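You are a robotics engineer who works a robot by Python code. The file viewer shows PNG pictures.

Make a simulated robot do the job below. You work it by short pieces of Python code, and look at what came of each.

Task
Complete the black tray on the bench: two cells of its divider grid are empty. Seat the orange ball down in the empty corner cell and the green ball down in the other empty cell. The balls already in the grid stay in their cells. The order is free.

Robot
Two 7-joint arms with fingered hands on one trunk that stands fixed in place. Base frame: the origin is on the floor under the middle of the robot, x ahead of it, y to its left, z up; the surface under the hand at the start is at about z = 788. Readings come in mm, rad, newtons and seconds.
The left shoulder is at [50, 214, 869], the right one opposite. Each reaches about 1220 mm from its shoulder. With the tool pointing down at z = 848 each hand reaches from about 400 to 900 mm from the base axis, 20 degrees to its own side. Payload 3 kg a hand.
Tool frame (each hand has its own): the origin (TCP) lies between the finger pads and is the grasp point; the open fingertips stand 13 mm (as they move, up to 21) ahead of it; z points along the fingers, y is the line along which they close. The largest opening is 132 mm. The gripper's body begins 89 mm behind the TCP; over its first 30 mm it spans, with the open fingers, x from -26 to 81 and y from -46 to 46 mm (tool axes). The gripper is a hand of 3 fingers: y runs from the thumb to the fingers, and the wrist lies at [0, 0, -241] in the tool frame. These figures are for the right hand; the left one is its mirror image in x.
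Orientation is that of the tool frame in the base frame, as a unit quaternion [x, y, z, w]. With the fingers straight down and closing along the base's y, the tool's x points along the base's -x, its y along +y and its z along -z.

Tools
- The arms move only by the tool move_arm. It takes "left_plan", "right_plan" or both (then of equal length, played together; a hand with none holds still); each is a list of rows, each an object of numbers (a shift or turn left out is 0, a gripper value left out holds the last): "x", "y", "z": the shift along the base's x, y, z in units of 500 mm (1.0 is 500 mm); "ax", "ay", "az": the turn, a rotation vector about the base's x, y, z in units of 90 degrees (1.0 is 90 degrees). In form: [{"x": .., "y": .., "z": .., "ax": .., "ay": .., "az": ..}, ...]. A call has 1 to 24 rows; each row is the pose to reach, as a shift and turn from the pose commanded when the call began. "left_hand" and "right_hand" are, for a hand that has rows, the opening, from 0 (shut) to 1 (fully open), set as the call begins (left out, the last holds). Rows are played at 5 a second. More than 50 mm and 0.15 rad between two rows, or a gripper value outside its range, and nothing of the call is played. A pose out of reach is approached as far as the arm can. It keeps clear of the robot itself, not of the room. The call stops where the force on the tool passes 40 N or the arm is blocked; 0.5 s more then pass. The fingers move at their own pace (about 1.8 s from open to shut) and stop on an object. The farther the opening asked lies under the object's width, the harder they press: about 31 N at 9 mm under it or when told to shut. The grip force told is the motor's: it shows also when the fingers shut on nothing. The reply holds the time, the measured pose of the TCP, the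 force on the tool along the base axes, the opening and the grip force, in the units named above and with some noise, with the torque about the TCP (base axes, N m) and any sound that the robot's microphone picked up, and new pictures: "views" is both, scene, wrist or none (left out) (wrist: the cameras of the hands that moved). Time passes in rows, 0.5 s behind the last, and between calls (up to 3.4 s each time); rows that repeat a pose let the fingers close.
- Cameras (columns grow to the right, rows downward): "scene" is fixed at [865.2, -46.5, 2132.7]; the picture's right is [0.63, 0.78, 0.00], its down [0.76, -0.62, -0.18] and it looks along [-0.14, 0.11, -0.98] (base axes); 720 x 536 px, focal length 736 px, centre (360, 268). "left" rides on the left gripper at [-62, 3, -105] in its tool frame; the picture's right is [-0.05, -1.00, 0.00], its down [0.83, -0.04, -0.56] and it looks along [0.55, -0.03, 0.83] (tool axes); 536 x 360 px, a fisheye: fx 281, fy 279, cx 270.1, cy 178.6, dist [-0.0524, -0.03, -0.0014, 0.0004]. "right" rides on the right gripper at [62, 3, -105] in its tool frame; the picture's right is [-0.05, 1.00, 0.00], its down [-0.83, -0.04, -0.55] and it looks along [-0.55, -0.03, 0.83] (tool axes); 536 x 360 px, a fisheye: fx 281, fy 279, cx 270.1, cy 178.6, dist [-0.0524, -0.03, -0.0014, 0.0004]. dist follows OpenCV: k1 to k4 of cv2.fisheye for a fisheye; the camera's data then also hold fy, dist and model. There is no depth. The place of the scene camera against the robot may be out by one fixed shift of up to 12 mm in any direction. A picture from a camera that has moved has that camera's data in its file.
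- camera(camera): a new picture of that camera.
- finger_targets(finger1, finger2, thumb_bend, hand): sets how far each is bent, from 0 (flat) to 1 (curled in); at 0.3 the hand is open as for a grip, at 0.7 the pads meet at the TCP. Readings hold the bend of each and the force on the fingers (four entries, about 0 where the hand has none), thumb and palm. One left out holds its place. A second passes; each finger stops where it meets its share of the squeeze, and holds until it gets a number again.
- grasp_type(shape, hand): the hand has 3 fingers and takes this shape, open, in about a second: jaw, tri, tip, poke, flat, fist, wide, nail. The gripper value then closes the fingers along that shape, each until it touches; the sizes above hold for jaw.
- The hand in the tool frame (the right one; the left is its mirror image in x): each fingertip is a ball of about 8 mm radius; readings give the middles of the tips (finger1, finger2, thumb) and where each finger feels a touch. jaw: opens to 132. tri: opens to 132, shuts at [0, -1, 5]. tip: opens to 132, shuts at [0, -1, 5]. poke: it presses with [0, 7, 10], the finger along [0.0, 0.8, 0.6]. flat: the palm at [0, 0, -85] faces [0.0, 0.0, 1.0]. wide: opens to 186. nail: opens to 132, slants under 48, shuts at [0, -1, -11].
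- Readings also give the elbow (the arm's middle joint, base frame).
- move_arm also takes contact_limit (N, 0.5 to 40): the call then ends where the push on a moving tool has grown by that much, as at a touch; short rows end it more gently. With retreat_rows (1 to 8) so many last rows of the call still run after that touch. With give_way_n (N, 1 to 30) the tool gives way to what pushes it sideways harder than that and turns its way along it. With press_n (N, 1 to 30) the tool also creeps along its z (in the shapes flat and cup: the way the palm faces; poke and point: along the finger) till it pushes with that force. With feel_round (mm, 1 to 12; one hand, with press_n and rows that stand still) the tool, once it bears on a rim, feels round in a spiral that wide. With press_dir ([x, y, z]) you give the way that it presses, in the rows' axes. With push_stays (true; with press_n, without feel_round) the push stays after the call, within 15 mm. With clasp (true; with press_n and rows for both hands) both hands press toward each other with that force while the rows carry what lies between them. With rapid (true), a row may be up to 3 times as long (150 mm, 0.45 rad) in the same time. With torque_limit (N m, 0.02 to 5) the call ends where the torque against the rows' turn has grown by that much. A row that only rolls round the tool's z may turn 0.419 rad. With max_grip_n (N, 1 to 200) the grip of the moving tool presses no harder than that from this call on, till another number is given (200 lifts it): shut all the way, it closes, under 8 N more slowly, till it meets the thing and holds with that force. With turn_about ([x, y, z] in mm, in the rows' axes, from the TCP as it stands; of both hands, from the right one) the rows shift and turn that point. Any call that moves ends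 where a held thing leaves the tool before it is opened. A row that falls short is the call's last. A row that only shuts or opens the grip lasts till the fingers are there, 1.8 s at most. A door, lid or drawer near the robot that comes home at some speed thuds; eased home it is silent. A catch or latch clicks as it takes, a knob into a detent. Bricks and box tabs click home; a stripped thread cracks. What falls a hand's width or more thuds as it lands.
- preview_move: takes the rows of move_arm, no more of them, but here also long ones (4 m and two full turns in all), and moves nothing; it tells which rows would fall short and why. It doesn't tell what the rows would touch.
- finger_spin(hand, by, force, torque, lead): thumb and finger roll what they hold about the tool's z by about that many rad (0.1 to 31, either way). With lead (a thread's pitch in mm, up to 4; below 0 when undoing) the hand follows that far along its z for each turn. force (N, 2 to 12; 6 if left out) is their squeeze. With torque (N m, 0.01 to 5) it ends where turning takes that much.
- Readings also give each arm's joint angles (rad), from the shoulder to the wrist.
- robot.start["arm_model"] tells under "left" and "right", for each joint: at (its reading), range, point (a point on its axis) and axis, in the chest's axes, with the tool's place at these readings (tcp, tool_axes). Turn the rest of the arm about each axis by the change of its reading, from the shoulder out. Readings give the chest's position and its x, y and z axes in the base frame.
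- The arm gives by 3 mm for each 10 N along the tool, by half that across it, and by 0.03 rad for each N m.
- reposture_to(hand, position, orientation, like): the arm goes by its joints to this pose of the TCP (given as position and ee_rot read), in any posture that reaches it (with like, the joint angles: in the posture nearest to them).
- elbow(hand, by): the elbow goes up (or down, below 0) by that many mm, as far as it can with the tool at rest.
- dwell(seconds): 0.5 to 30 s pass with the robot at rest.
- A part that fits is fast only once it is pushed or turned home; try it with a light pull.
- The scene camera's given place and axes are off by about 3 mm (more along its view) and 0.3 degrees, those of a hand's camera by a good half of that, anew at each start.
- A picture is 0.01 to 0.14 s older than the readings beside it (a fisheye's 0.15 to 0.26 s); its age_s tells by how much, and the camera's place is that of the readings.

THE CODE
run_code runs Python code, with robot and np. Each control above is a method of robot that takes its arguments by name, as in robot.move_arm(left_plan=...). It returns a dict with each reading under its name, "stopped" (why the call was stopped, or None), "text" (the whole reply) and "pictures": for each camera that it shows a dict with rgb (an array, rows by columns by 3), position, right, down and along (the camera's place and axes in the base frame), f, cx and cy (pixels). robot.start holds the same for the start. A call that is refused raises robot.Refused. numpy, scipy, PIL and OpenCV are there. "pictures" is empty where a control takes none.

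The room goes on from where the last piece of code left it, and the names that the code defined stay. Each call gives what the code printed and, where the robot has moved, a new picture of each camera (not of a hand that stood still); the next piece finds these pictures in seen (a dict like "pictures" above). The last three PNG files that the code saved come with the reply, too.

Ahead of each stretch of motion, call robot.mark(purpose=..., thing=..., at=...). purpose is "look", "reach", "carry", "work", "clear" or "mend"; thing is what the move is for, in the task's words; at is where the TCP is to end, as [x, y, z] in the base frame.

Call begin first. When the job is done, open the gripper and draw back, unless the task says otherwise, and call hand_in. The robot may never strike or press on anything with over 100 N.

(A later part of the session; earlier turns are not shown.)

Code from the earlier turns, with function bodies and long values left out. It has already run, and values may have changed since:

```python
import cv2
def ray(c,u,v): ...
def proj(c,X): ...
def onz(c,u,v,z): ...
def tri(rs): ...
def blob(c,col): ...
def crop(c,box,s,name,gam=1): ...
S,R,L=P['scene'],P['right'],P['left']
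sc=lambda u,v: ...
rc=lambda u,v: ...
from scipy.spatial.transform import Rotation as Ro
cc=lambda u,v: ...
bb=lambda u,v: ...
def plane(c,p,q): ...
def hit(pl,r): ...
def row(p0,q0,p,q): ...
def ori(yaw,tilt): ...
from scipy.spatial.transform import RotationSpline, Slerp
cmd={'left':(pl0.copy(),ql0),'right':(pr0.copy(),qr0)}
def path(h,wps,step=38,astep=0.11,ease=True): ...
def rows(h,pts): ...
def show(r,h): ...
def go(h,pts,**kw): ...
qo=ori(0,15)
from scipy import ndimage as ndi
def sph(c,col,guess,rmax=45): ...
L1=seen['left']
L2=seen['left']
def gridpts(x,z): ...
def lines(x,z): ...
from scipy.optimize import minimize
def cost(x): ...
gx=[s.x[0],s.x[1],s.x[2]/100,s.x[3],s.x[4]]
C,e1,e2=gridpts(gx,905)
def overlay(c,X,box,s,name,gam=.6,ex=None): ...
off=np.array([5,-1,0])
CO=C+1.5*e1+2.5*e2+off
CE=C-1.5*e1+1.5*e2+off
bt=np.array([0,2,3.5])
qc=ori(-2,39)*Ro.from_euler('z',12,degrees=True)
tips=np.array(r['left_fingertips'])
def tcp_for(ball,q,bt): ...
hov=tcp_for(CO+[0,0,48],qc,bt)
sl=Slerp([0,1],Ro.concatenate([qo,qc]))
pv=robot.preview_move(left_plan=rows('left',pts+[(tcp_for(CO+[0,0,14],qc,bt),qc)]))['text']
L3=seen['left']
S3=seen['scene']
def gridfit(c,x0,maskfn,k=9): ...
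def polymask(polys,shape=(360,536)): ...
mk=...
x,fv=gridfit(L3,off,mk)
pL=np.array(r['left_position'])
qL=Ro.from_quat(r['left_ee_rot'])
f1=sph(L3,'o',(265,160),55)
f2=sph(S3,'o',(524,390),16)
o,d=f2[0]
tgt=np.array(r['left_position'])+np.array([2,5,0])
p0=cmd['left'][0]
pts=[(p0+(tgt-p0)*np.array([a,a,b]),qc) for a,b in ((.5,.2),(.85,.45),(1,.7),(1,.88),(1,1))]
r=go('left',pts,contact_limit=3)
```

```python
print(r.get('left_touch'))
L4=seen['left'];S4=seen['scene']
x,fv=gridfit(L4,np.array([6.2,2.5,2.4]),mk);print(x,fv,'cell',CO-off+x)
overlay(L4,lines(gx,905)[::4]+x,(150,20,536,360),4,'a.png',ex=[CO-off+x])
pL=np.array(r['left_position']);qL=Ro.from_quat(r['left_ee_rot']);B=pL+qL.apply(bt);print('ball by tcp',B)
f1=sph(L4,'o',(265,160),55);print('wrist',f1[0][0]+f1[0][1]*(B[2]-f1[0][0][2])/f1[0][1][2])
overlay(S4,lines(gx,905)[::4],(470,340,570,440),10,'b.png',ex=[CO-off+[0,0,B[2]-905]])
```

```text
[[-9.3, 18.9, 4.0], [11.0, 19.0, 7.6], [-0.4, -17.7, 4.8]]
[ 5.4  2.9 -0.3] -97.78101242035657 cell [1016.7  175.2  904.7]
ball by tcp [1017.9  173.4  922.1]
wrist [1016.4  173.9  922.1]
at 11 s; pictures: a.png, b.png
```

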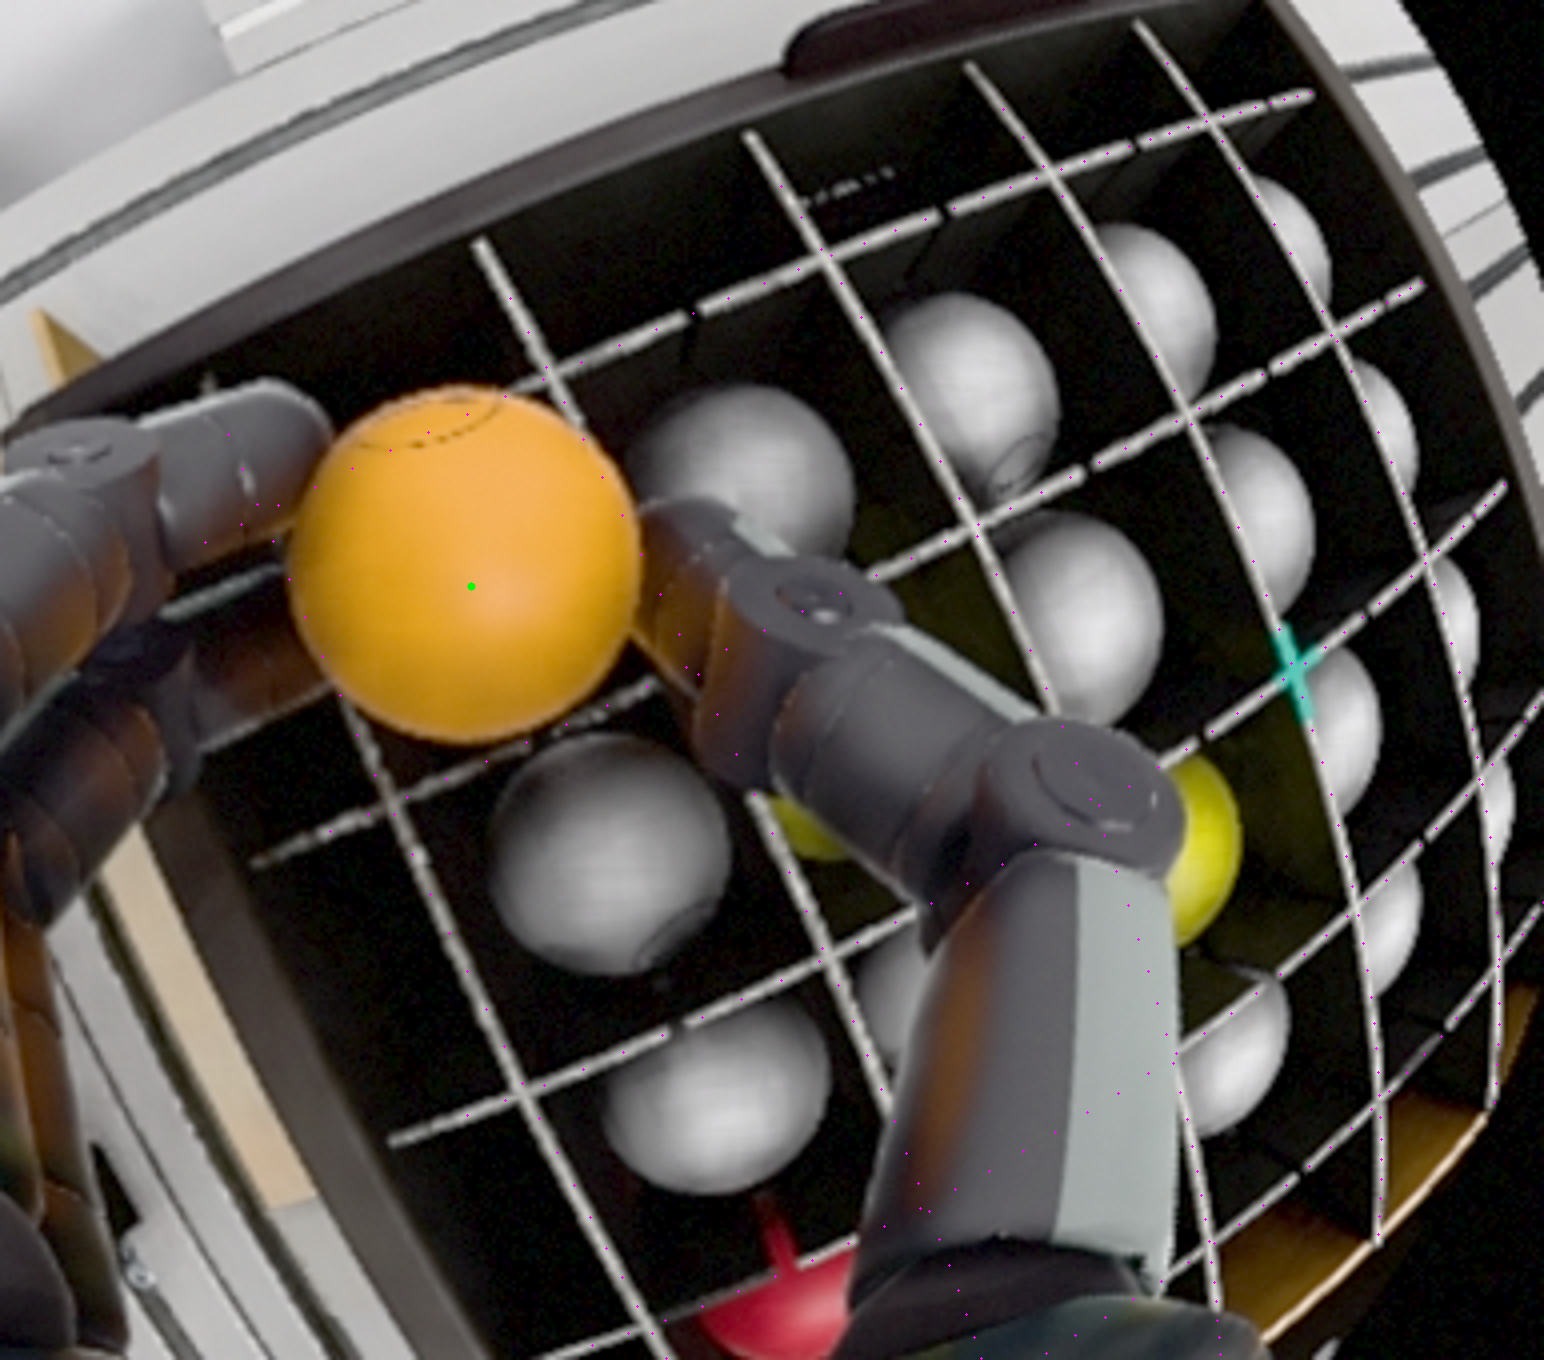

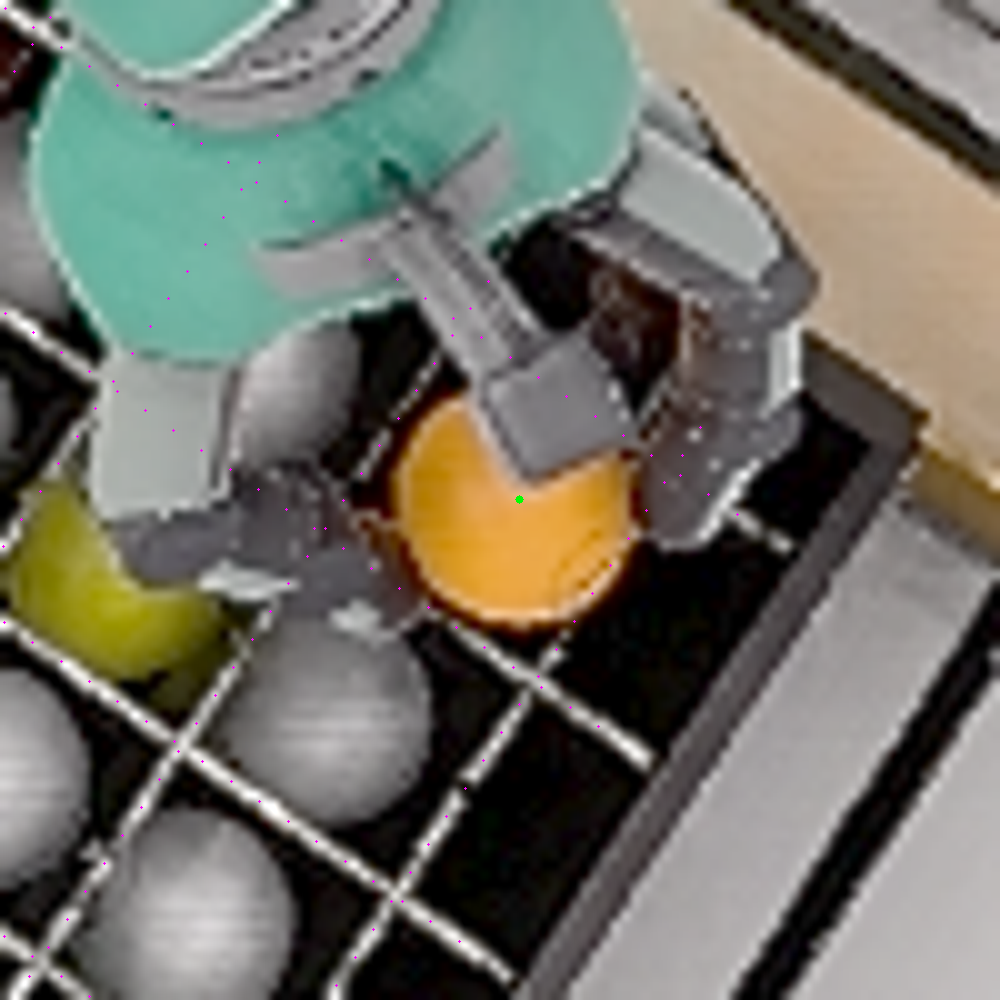

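```python
p0=cmd['left'][0]
robot.mark(purpose='clear',thing='orange ball',at=list(p0+[0,0,3]))
r=go('left',[(p0+[0,0,2],qc),(p0+[0,0,3],qc),(p0+[0,0,3],qc)],left_hand=0.39)
print(r['text'])
```

```text
left position [1014.3, 171.0, 926.6]
left ee_rot [0.114, 0.935, 0.03, 0.334]
left ft_force [0.2, -0.3, 0.1]
left width 47.7
left gripper_force 0.1
left bend [0.55, 0.56, 0.56]
left finger forces [0.0, 0.0, 0.0, 0.0, 0.0, 0.0]
left fingertips [[-12.2, 33.4, 4.5], [12.3, 32.0, 4.1], [0.3, -32.9, 5.4]]
stopped None []
t: 12.4
left_position: [1014.3, 171.0, 926.6]
left_ee_rot: [0.114, 0.935, 0.03, 0.334]
left_ft_force: [0.2, -0.3, 0.1]
left_moment: [0.01, -0.01, -0.02]
left_width: 47.7
left_gripper_force: 0.1
left_shape: jaw
left_bend: [0.55, 0.56, 0.56]
left_finger forces: [0.0, 0.0, 0.0, 0.0, 0.0, 0.0]
left_fingertips: [[-12.2, 33.4, 4.5], [12.3, 32.0, 4.1], [0.3, -32.9, 5.4]]
left_joint angles: [-0.087, 0.442, 0.026, 0.044, -0.016, 0.321, 1.363]
left_elbow: [586.6, 185.8, 1162.0]
right_position: [605.4, -174.1, 1075.7]
right_ee_rot: [-0.038, 0.999, 0.0, 0.0]
right_ft_force: [0.1, 1.0, -0.4]
right_moment: [0.04, 0.0, 0.01]
right_width: 131.7
right_gripper_force: 0.0
right_shape: jaw
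right_bend: [0.3, 0.3, 0.3]
right_finger forces: [0.0, 0.0, 0.0, 0.0, 0.0, 0.0]
right_fingertips: [[13.0, 74.7, 5.5], [-11.8, 73.8, 5.1], [-0.1, -75.7, 3.8]]
right_joint angles: [-0.061, 0.143, -0.007, 0.291, 0.012, 0.517, -1.578]
right_elbow: [365.6, -187.4, 1426.7]
left joints allow a turn about the tool's z of: [4.363, -1.745]
chest position: [-1.2, -0.6, 953.0]
chest axes: [[1.0, 0.0, 0.0], [0.0, 1.0, 0.0], [0.0, 0.0, 1.0]]
at 12 s; pictures: scene, left
```

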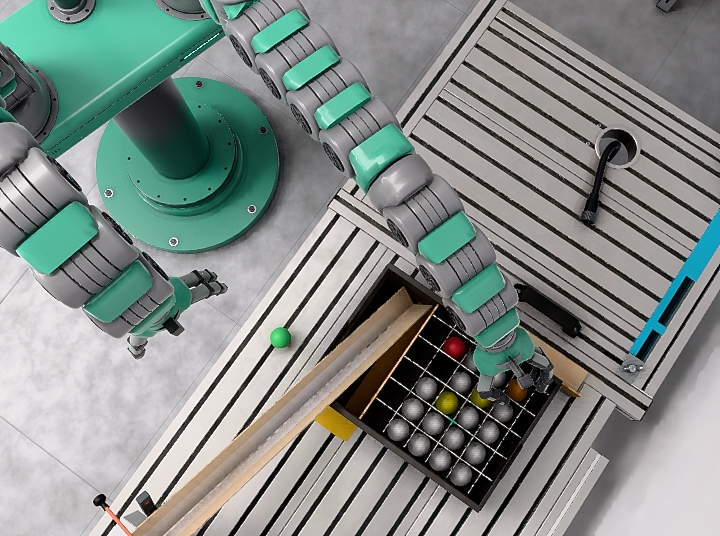

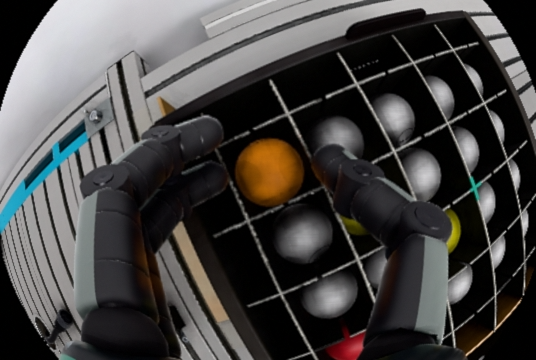

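```python
def avg(name,n=5):
    cs=[robot.camera(camera=name)['pictures'][name] for i in range(n)]
    c=dict(cs[-1]);c['rgb']=np.mean([k['rgb'] for k in cs],0).astype(np.uint8);return c
L5=avg('left')
def circ(c,B,Rr=19):
    o=np.array(c['position']);d=B-o;D=np.linalg.norm(d);d/=D
    a=np.cross(d,[0,1,0.3]);a/=np.linalg.norm(a);b=np.cross(d,a);t=np.linspace(0,2*np.pi,60)
    k=Rr/D;return o+d*D*(1-k*k)+Rr*np.sqrt(1-k*k)*(np.outer(np.cos(t),a)+np.outer(np.sin(t),b))
f=sph(L5,'o',(270,172),45);o,d=f[0];print(o+d*19.2/np.sin(f[1]),f[2])
x,fv=gridfit(L5,np.array([5.4,2.9,0]),mk);print(x)
for zz,nm in ((880,'a.png'),(868,'b.png')):
    X=np.vstack([circ(L5,C+x+(i+.5)*e1+(j+.5)*e2+[0,0,zz-905],19.2) for i in range(-2,2) for j in range(-2,3)])
    overlay(L5,X,(200,60,500,360),5,nm,gam=.5)
```

```text
[1015.9  176.6  890.4] 0.12539154446415784
[5.5 3.  2.4]
at 12 s; pictures: a.png, b.png
```

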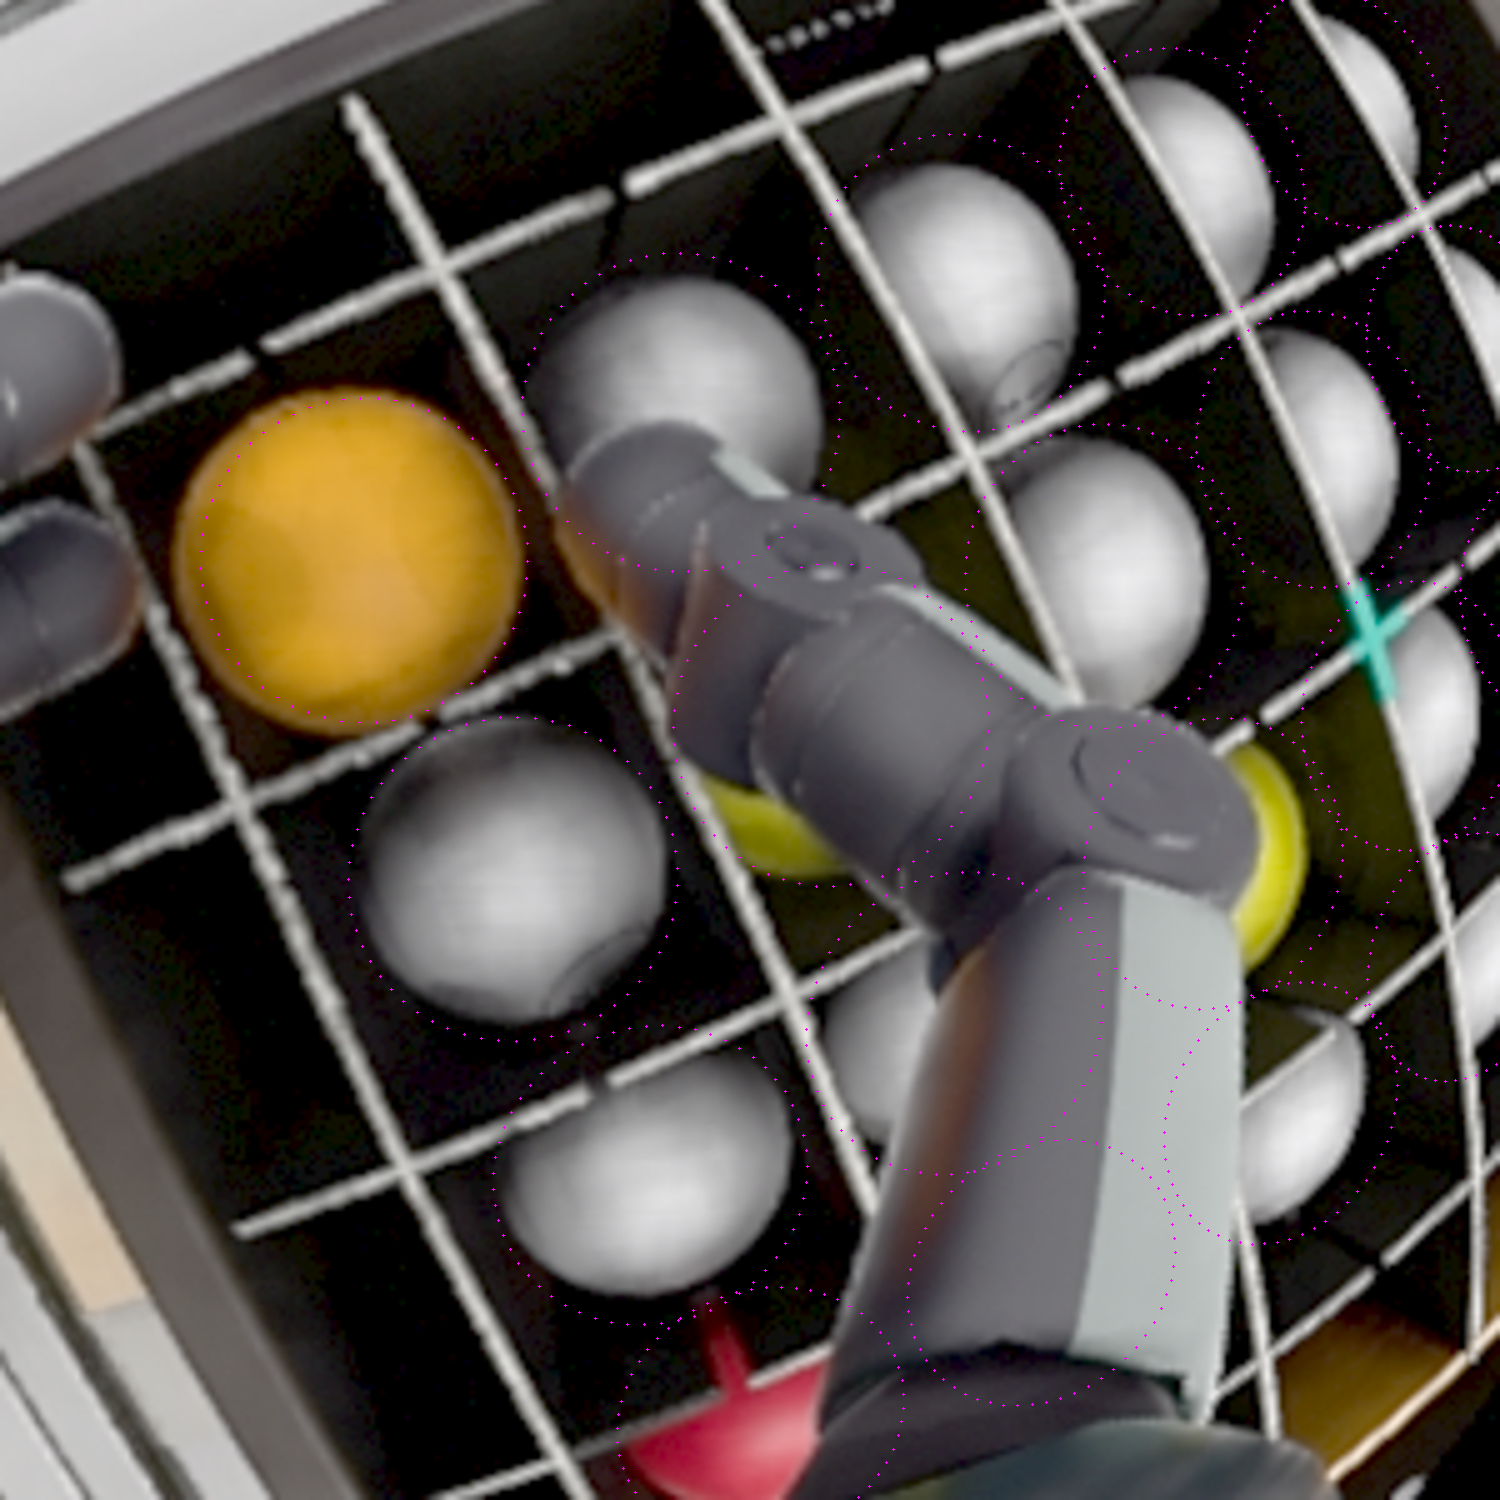

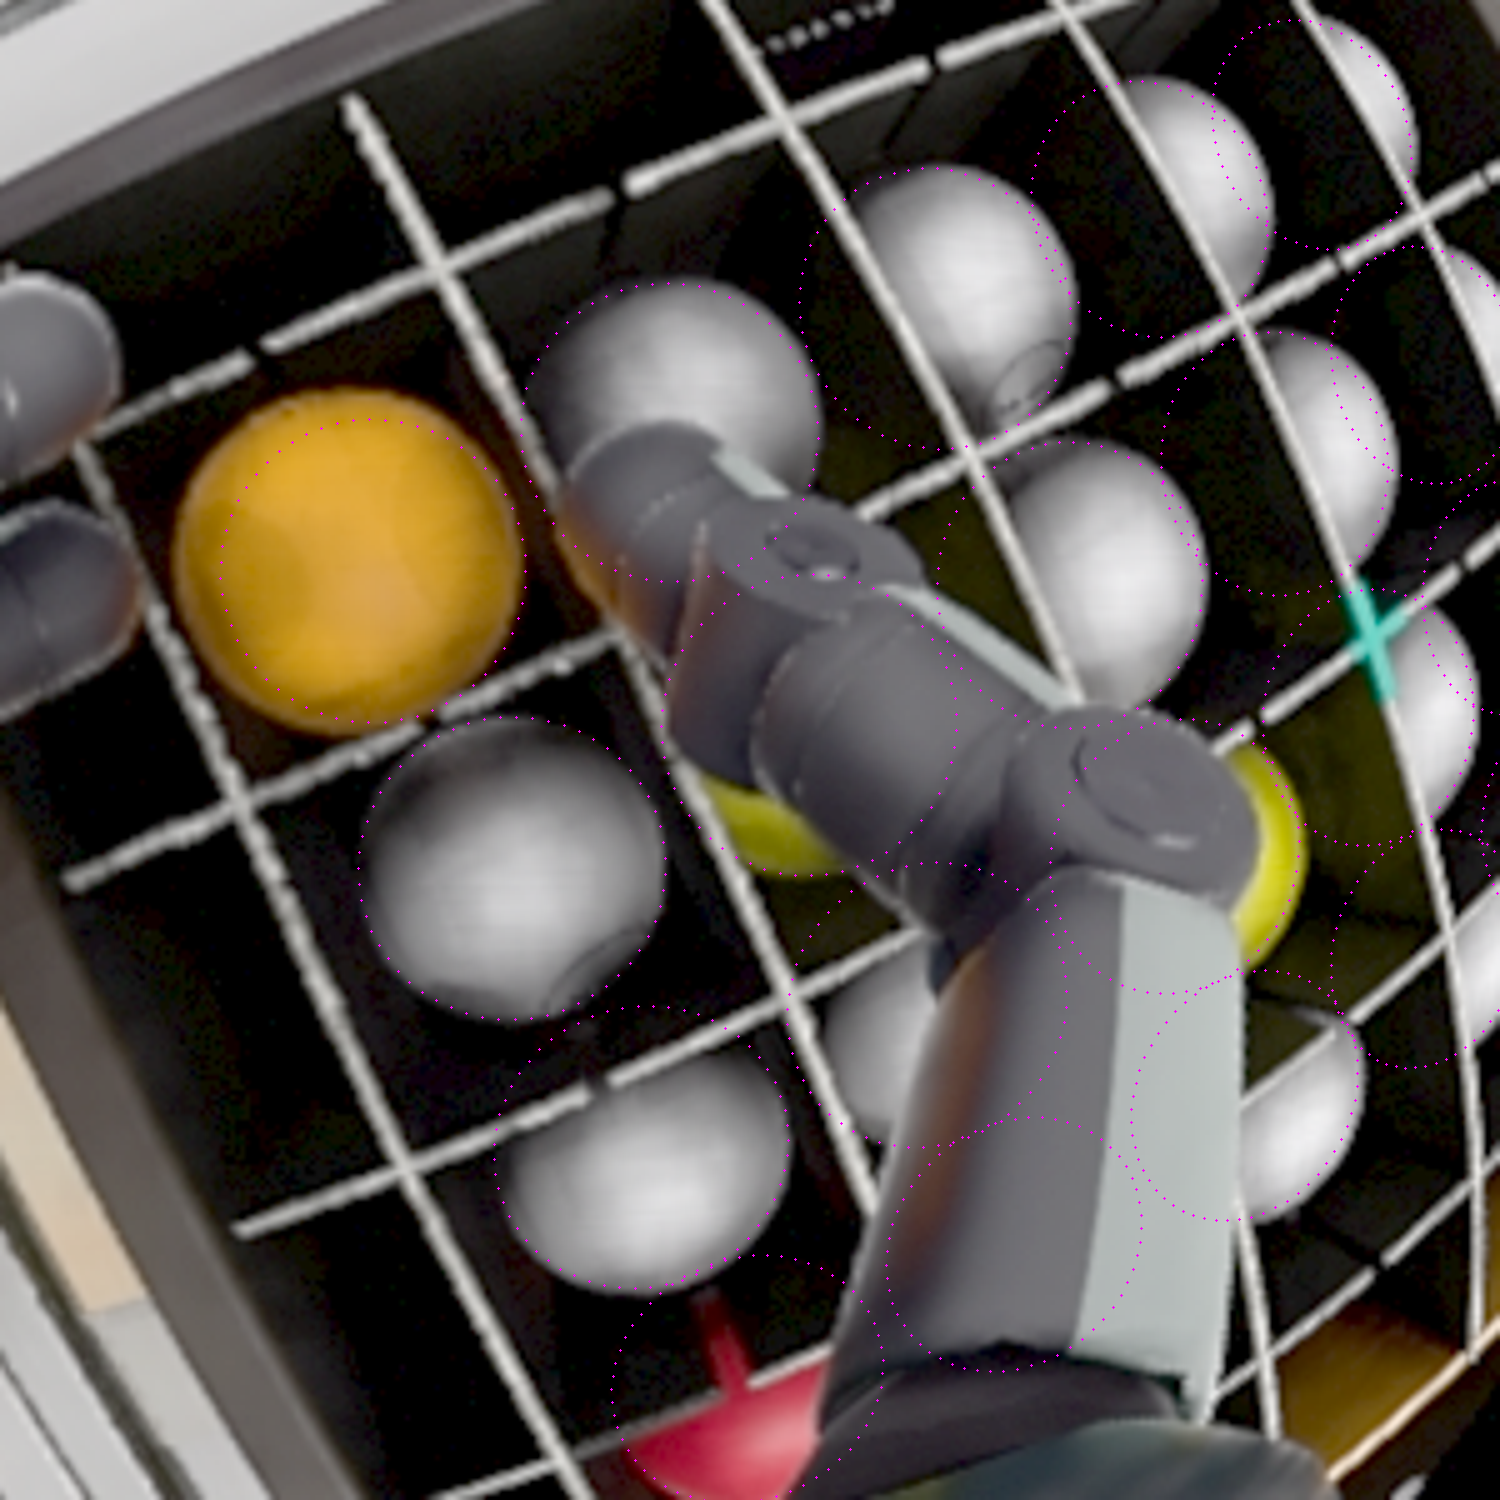

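```python
def oz(c,g=(270,172),Rr=19.2,col='o'):
    f=sph(c,col,g,45);o,d=f[0];return o+d*Rr/np.sin(f[1])
print('seen',oz(seen['left']),seen['left']['age_s'])
k=robot.camera(camera='left');print(k['text'][:200]);print(oz(k['pictures']['left']))
d=robot.dwell(seconds=1.0);print(d['t'])
L6=avg('left');print(oz(L6))
crop(L6,(200,100,380,280),7,'a.png',0.4)
```

```text
seen [1015.9  176.6  890.3] 0.174
taken
[1015.9  176.6  890.3]
13.4
[1018.5  176.5  869.1]
at 13 s; pictures: scene, a.png
```

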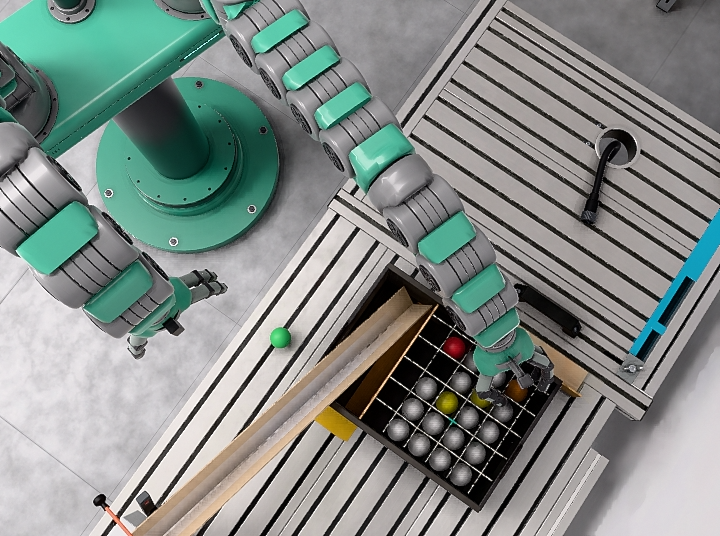

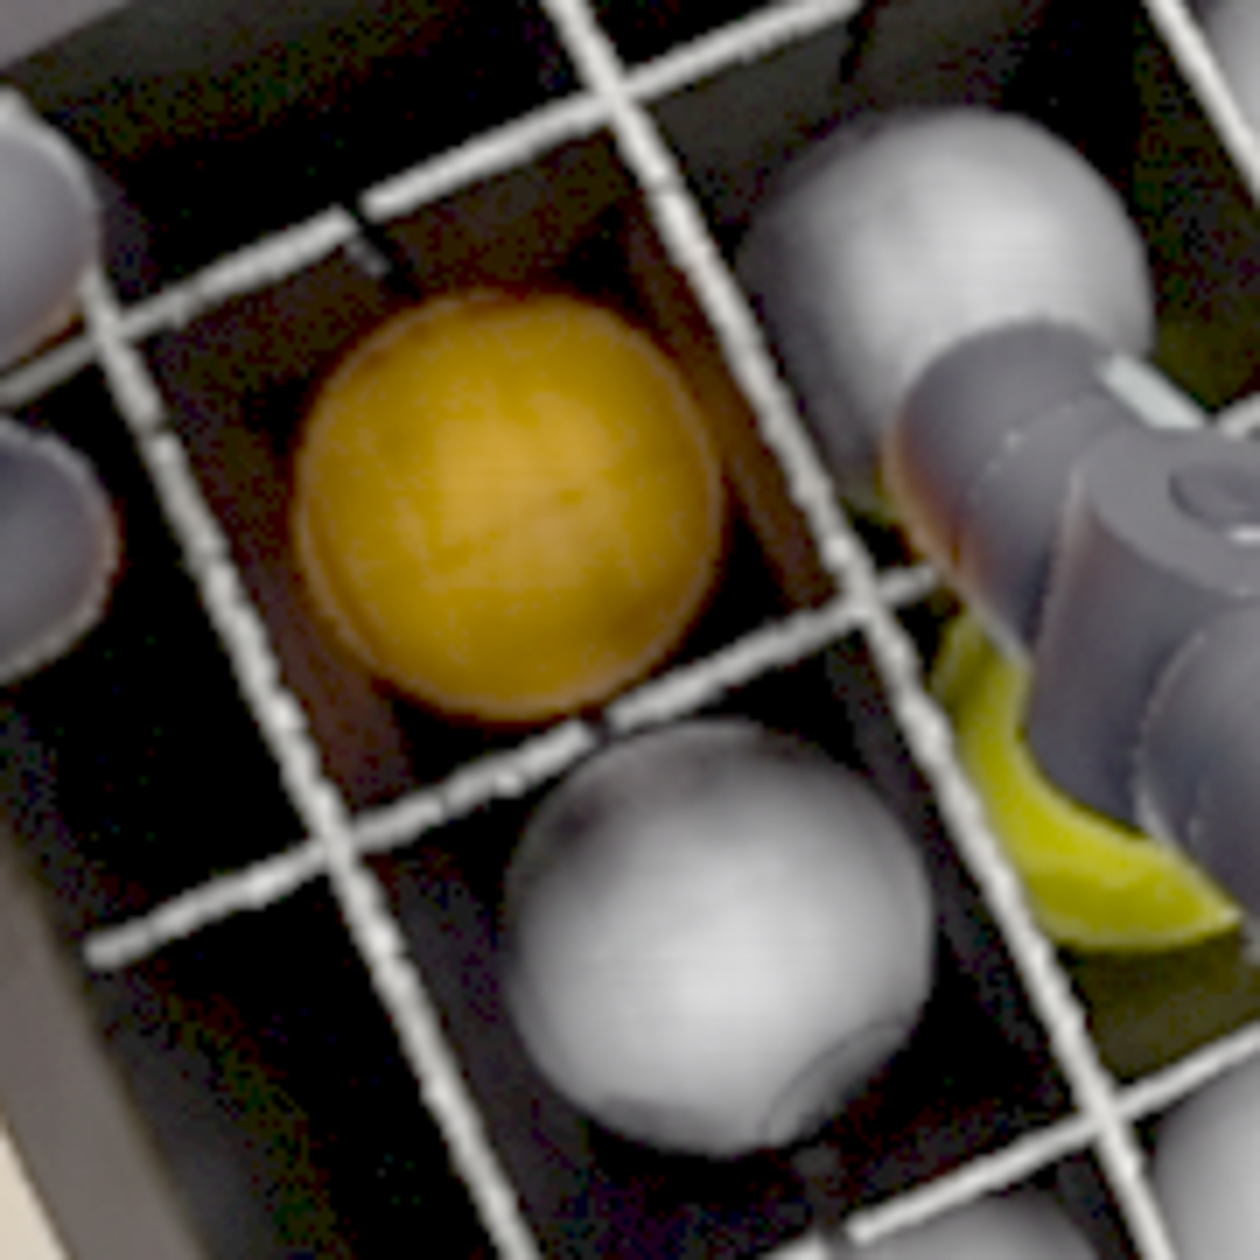

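```python
BG=np.array([688.5,-85.3,816.3]);qg=ori(6,8);axg=qg.as_matrix()[:,2]
qe=ori(20,29)*Ro.from_euler('z',12,degrees=True)
# clearance of right hand body to the chute at the edge cell
fe=np.linspace([856,-302,1031],[818,150,875],200)
T=tcp_for(CE+[0,0,17],qe,bt)
body=np.array([[x_,y_,z_] for x_ in(-26,81) for y_ in(-46,0,46) for z_ in(-89,-119,-150)])
W=T+qe.apply(body);print('min clearance',np.min(np.linalg.norm(W[:,None]-fe[None],axis=2)),'lowest',W[:,2].min())
qrest=ori(2,20);sl=Slerp([0,1],Ro.concatenate([qc,qrest]))
lp=path('left',[((995,175,975),sl(.0)),((860,230,1030),sl(.35)),((690,300,1070),sl(1))],step=40)
rp=path('right',[((655,-110,990),ori(5,5)),(BG-axg*80,qg)],step=30)
print(len(lp),len(rp))
print(robot.preview_move(left_plan=rows('left',lp))['text'])
print(robot.preview_move(right_plan=rows('right',rp))['text'])
```

```text
min clearance 47.98469823226432 lowest 959.6525939772414
12 10
every row is in reach
left fingertips at the last pose, as now bent (base frame): [[701.0, 333.0, 1069.0], [679.0, 332.0, 1061.0], [692.0, 264.0, 1065.0]]
every row is in reach
right fingertips at the last pose, as now bent (base frame): [[659.0, -14.0, 889.0], [683.0, -11.0, 893.0], [686.0, -161.0, 892.0]]
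at 13 s; pictures: scene
```

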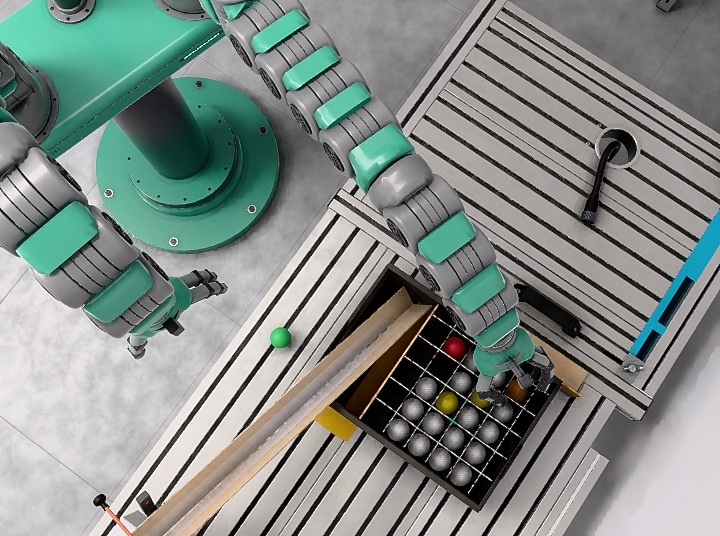

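```python
robot.mark(purpose='clear',thing='orange ball',at=[690,300,1070])
r=go('left',lp,left_hand=1.0)
if not r['stopped']:
    robot.mark(purpose='reach',thing='green ball',at=list(BG-axg*4.5))
    r=go('right',rp,right_hand=0.52)
```

```text
left position [689.4, 297.6, 1069.3]
left ee_rot [-0.016, 0.984, 0.003, 0.177]
left ft_force [-0.5, -0.6, 0.8]
left width 132.0
left gripper_force 0.1
left bend [0.3, 0.3, 0.24]
left finger forces [0.0, 0.1, 0.0, 0.1, 0.0, 0.0]
left fingertips [[-11.8, 73.9, 5.2], [11.9, 74.0, 5.5], [-0.9, -76.1, 4.9]]
stopped None []
right position [678.5, -86.3, 895.4]
right ee_rot [-0.049, 0.996, 0.002, 0.071]
right ft_force [-0.1, 0.0, -0.4]
right width 68.2
right gripper_force 0.1
right bend [0.49, 0.49, 0.49]
right finger forces [0.0, 0.1, 0.1, 0.0, 0.0, 0.0]
right fingertips [[12.0, 42.7, 4.4], [-11.4, 41.7, 4.8], [0.4, -43.8, 4.1]]
stopped None []
at 19 s; pictures: scene, right, left
```

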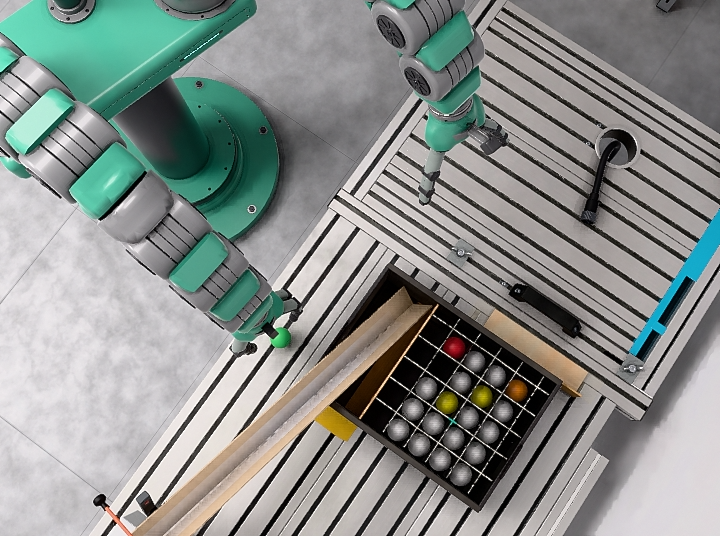

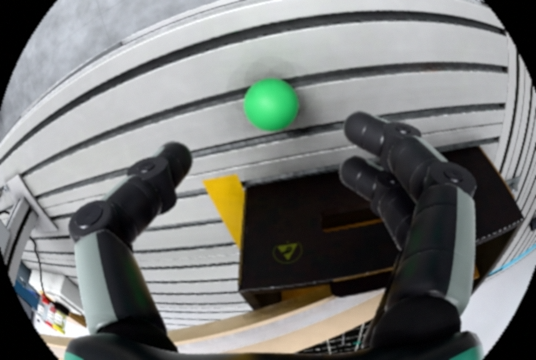

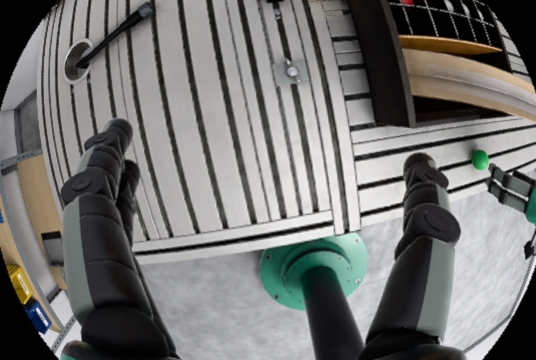

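```python
R1=seen['right']
F=[sph(R1,'g',(271,104),40),sph(L1,'g',(440,75),35),sph(R,'g',(331,122),20),sph(L2,'g',(496,114),40)]
X,e=tri([f[0] for f in F]);print(X,np.round(e,1))
for f in F:
    o,d=f[0];print(o+d*(816.3-o[2])/d[2],np.sin(f[1])*np.linalg.norm(X-o))
```

```text
[688.4 -84.7 819.2] [1.3 0.2 1.  0.7]
[691.1 -83.9 816.3] 17.985343009235162
[689.  -86.7 816.3] 18.159856165005788
[688.9 -84.8 816.3] 18.033830364131035
[687.8 -87.9 816.3] 18.533397148926124
at 19 s; pictures: none, as the robot has not moved
```

```python
BG=np.array([689.7,-84.8,816.8])
g=BG-axg*4.5+np.array([0,.5,0])
robot.mark(purpose='reach',thing='green ball',at=list(g))
r=go('right',path('right',[(g,qg)],step=30))
if not r['stopped']:
    r=go('right',[(g,qg)],right_hand=0.0,max_grip_n=10)
    print(r.get('right_touch'))
```

```text
right position [688.1, -83.6, 821.2]
right ee_rot [-0.049, 0.996, 0.002, 0.07]
right ft_force [0.2, 0.1, -0.8]
right width 68.2
right gripper_force 0.0
right bend [0.49, 0.49, 0.49]
right finger forces [0.0, 0.0, 0.1, 0.0, 0.1, 0.0]
right fingertips [[12.0, 42.7, 4.4], [-11.4, 41.7, 4.8], [0.4, -43.8, 4.1]]
stopped None []
right position [688.3, -83.5, 821.6]
right ee_rot [-0.049, 0.996, 0.002, 0.071]
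right ft_force [0.7, 0.7, -0.4]
right width 29.8
right gripper_force 10.6
right bend [0.6, 0.6, 0.61]
right finger forces [3.2, 3.4, 0.0, 0.1, 6.7, 0.0]
right fingertips [[12.1, 24.3, 6.0], [-12.2, 23.5, 6.1], [-0.1, -24.0, 4.5]]
stopped None []
[[9.7, 17.3, 4.7], [-8.8, 18.1, 5.6], [-0.4, -17.2, 4.9]]
at 22 s; pictures: scene, right
```

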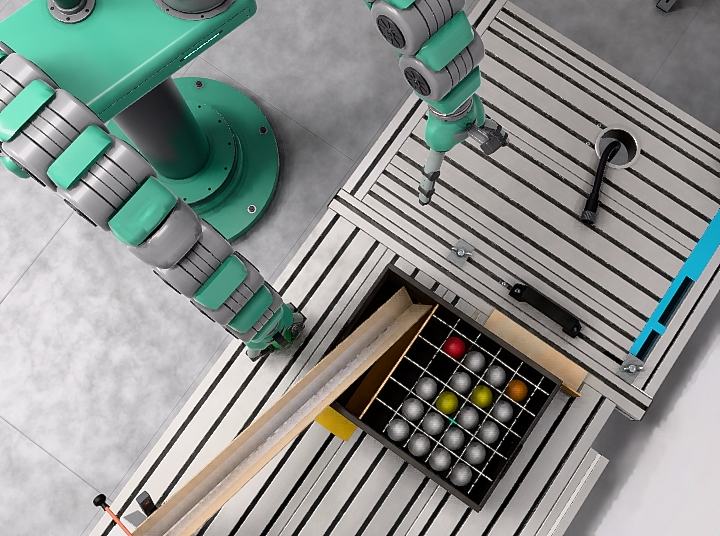

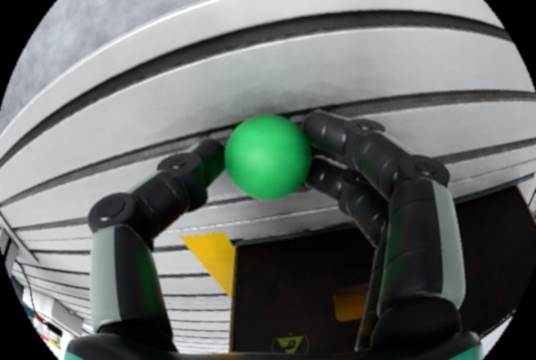

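```python
btr=np.array([0,1.2,4.5])
CE2=CE-off+np.array([5.7,2.0,2.5])
hov=tcp_for(CE2+[0,0,46],qe,btr)
sl=Slerp([0,1],Ro.concatenate([qg,qe]))
pts=path('right',[((690,-78,900),sl(.1)),((722,-42,975),sl(.4)),((800,25,992),sl(.8)),((875,80,978),sl(1)),(hov,qe)],step=38)
pv=robot.preview_move(right_plan=rows('right',pts+[(tcp_for(CE2+[0,0,13],qe,btr),qe)]))['text'];print(len(pts),pv)
ne=np.linspace([798,-305,1014],[765,130,850],200);ed=np.vstack([fe,ne])
hb=np.vstack([body,[[0,-32,5],[0,32,5],[0,0,23],[0,-55,-20],[0,55,-20]]])
print([round(float(np.min(np.linalg.norm((p+q.apply(hb))[:,None]-ed[None],axis=2)))) for p,q in pts])
print('tips rel ball',qe.apply(np.array(r['right_fingertips'])-btr))
if 'every row' in pv:
    robot.mark(purpose='carry',thing='green ball',at=list(tcp_for(CE2+[0,0,13],qe,btr)))
    r=go('right',pts)
```

```text
13 every row is in reach
right fingertips at the last pose, as now bent (base frame): [[895.0, 122.0, 916.0], [916.0, 124.0, 927.0], [913.0, 75.0, 919.0]]
[79, 80, 92, 76, 64, 59, 62, 57, 55, 64, 80, 86, 77]
tips rel ball [[-13.7  21.7  -4.7]
 [  7.8  23.3   6.6]
 [  4.2 -24.7  -2.5]]
right position [906.1, 97.2, 957.8]
right ee_rot [-0.068, 0.967, 0.067, 0.237]
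right ft_force [-0.3, 1.1, -0.8]
right width 30.8
right gripper_force 9.4
right bend [0.61, 0.61, 0.61]
right finger forces [5.2, 5.3, 0.0, 0.1, 9.9, 0.0]
right fingertips [[11.8, 22.5, 4.8], [-12.6, 24.0, 4.1], [-0.4, -23.3, 3.6]]
stopped None []
at 25 s; pictures: scene, right
```

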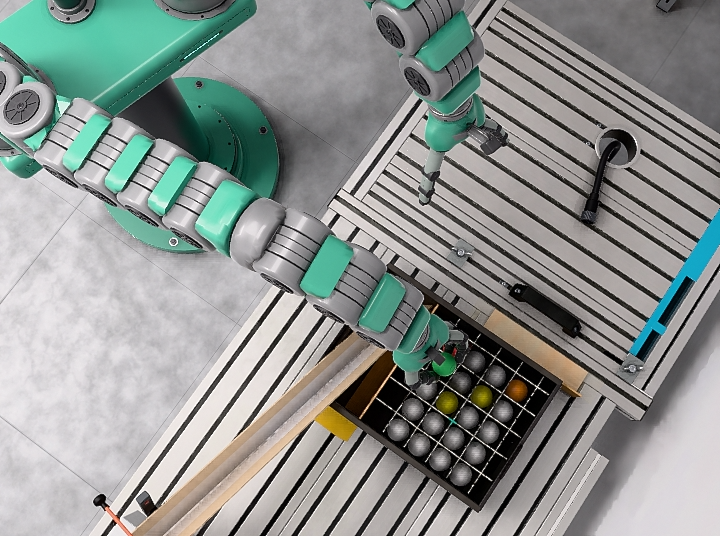

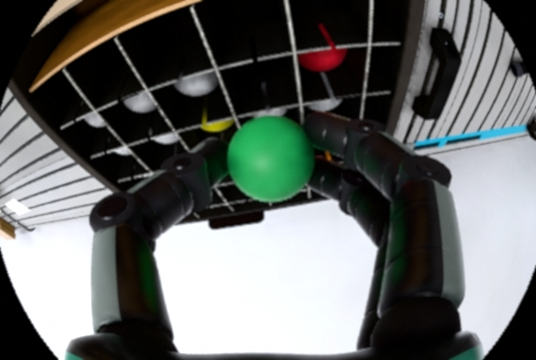

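```python
R2=avg('right');S5=avg('scene')
mk2=polymask([[(80,360),(85,200),(160,155),(225,130),(260,108),(310,105),(380,118),(460,165),(470,360)]])
x,fv=gridfit(R2,np.array([5.7,2,2.5]),mk2);print(x,fv,'cell',CE-off+x)
overlay(R2,lines(gx,905)[::3]+x,(40,0,440,230),4,'a.png',ex=[CE-off+x])
pR=np.array(r['right_position']);qR=Ro.from_quat(r['right_ee_rot']);B=pR+qR.apply(btr);print('ball by tcp',B,r['right_touch'])
f1=sph(R2,'g',(270,158),55);o,d=f1[0];Bw=o+d*19.2/np.sin(f1[1]);print('wrist',Bw,qR.inv().apply(Bw-pR))
Bs=CE-off+[0,0,B[2]-2.5-905]
overlay(S5,np.vstack([lines(gx,905)[::4],circ(S5,Bs,19)]),(395,315,495,415),10,'b.png',ex=[Bs])
```

```text
[ 9.8  3.7 -3.9] -92.53704201340383 cell [912.5 101.5 901.1]
ball by tcp [907.9  99.1 954. ] [[8.0, 17.6, 4.5], [-9.2, 19.1, 4.2], [0.1, -17.2, 2.9]]
wrist [908.3  99.6 953. ] [0.1 1.5 5.6]
at 25 s; pictures: a.png, b.png
```

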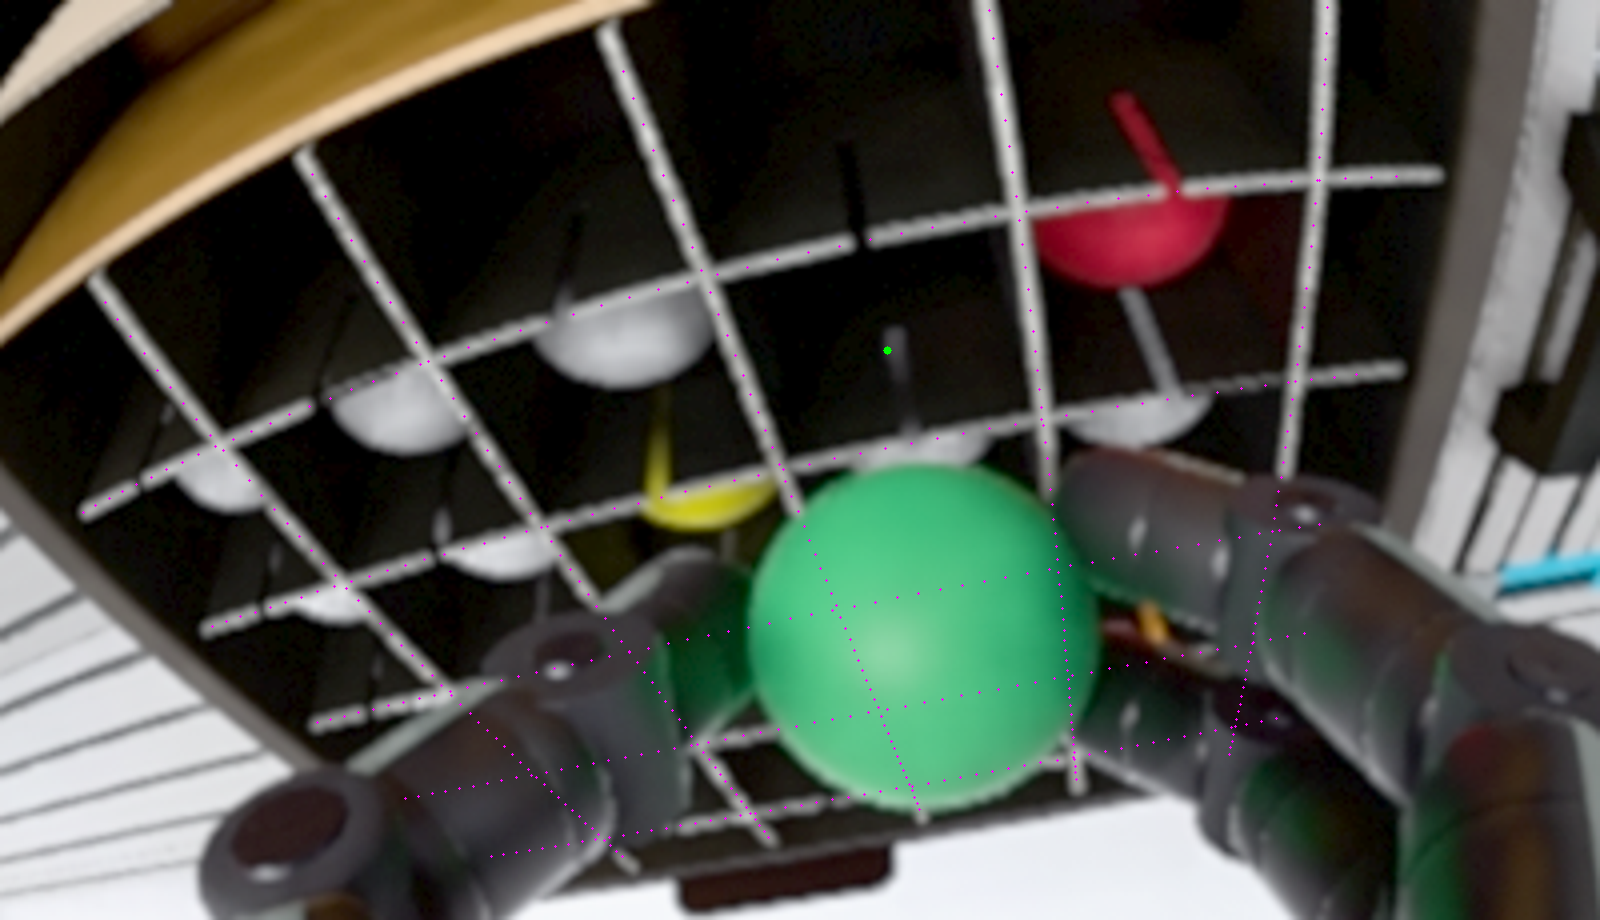

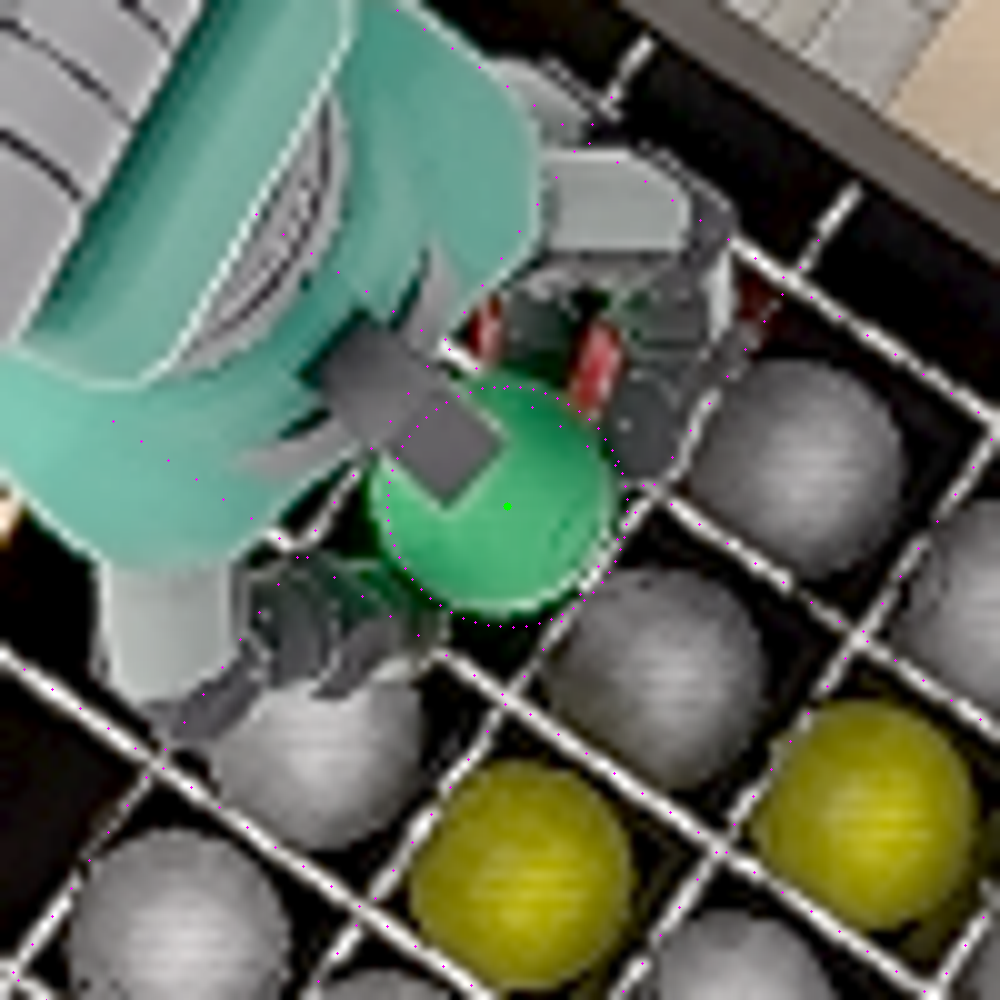

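```python
p0=cmd['right'][0]
tgt=pR+np.array([3.4,1.2,0]);tgt[2]=tcp_for([0,0,921],qe,btr)[2]
print(p0,tgt)
pts=[(p0+(tgt-p0)*np.array([a,a,b]),qe) for a,b in ((.5,.2),(.85,.45),(1,.7),(1,.88),(1,1))]
robot.mark(purpose='carry',thing='green ball',at=list(tgt))
r=go('right',pts,contact_limit=3)
R3=avg('right',3);S6=avg('scene',3)
pR=np.array(r['right_position']);qR=Ro.from_quat(r['right_ee_rot']);B=pR+qR.apply(btr);print('ball by tcp',B,r['right_touch'])
x,fv=gridfit(R3,x,mk2);print(x,fv,'cell',CE-off+x)
Bs=CE-off+[0,0,B[2]-2.5-905]
overlay(S6,np.vstack([lines(gx,905)[::4],circ(S6,Bs,19)]),(395,315,495,415),10,'b.png',ex=[Bs])
```

```text
[906.5  97.9 957.3] [909.5  98.4 924.8]
right position [909.8, 97.6, 925.6]
right ee_rot [-0.069, 0.966, 0.069, 0.238]
right ft_force [-0.1, 0.3, -0.5]
right width 30.8
right gripper_force 10.6
right bend [0.61, 0.61, 0.61]
right finger forces [5.1, 5.4, 0.1, 0.1, 9.8, 0.0]
right fingertips [[11.8, 22.5, 4.8], [-12.6, 24.0, 4.1], [-0.4, -23.3, 3.6]]
stopped None []
ball by tcp [911.6  99.5 921.8] [[8.6, 18.0, 4.5], [-9.1, 18.9, 4.5], [-0.1, -17.0, 2.5]]
[ 4.  -1.6 -2.4] -101.24847074735275 cell [906.6  96.2 902.6]
at 27 s; pictures: scene, right, b.png
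```

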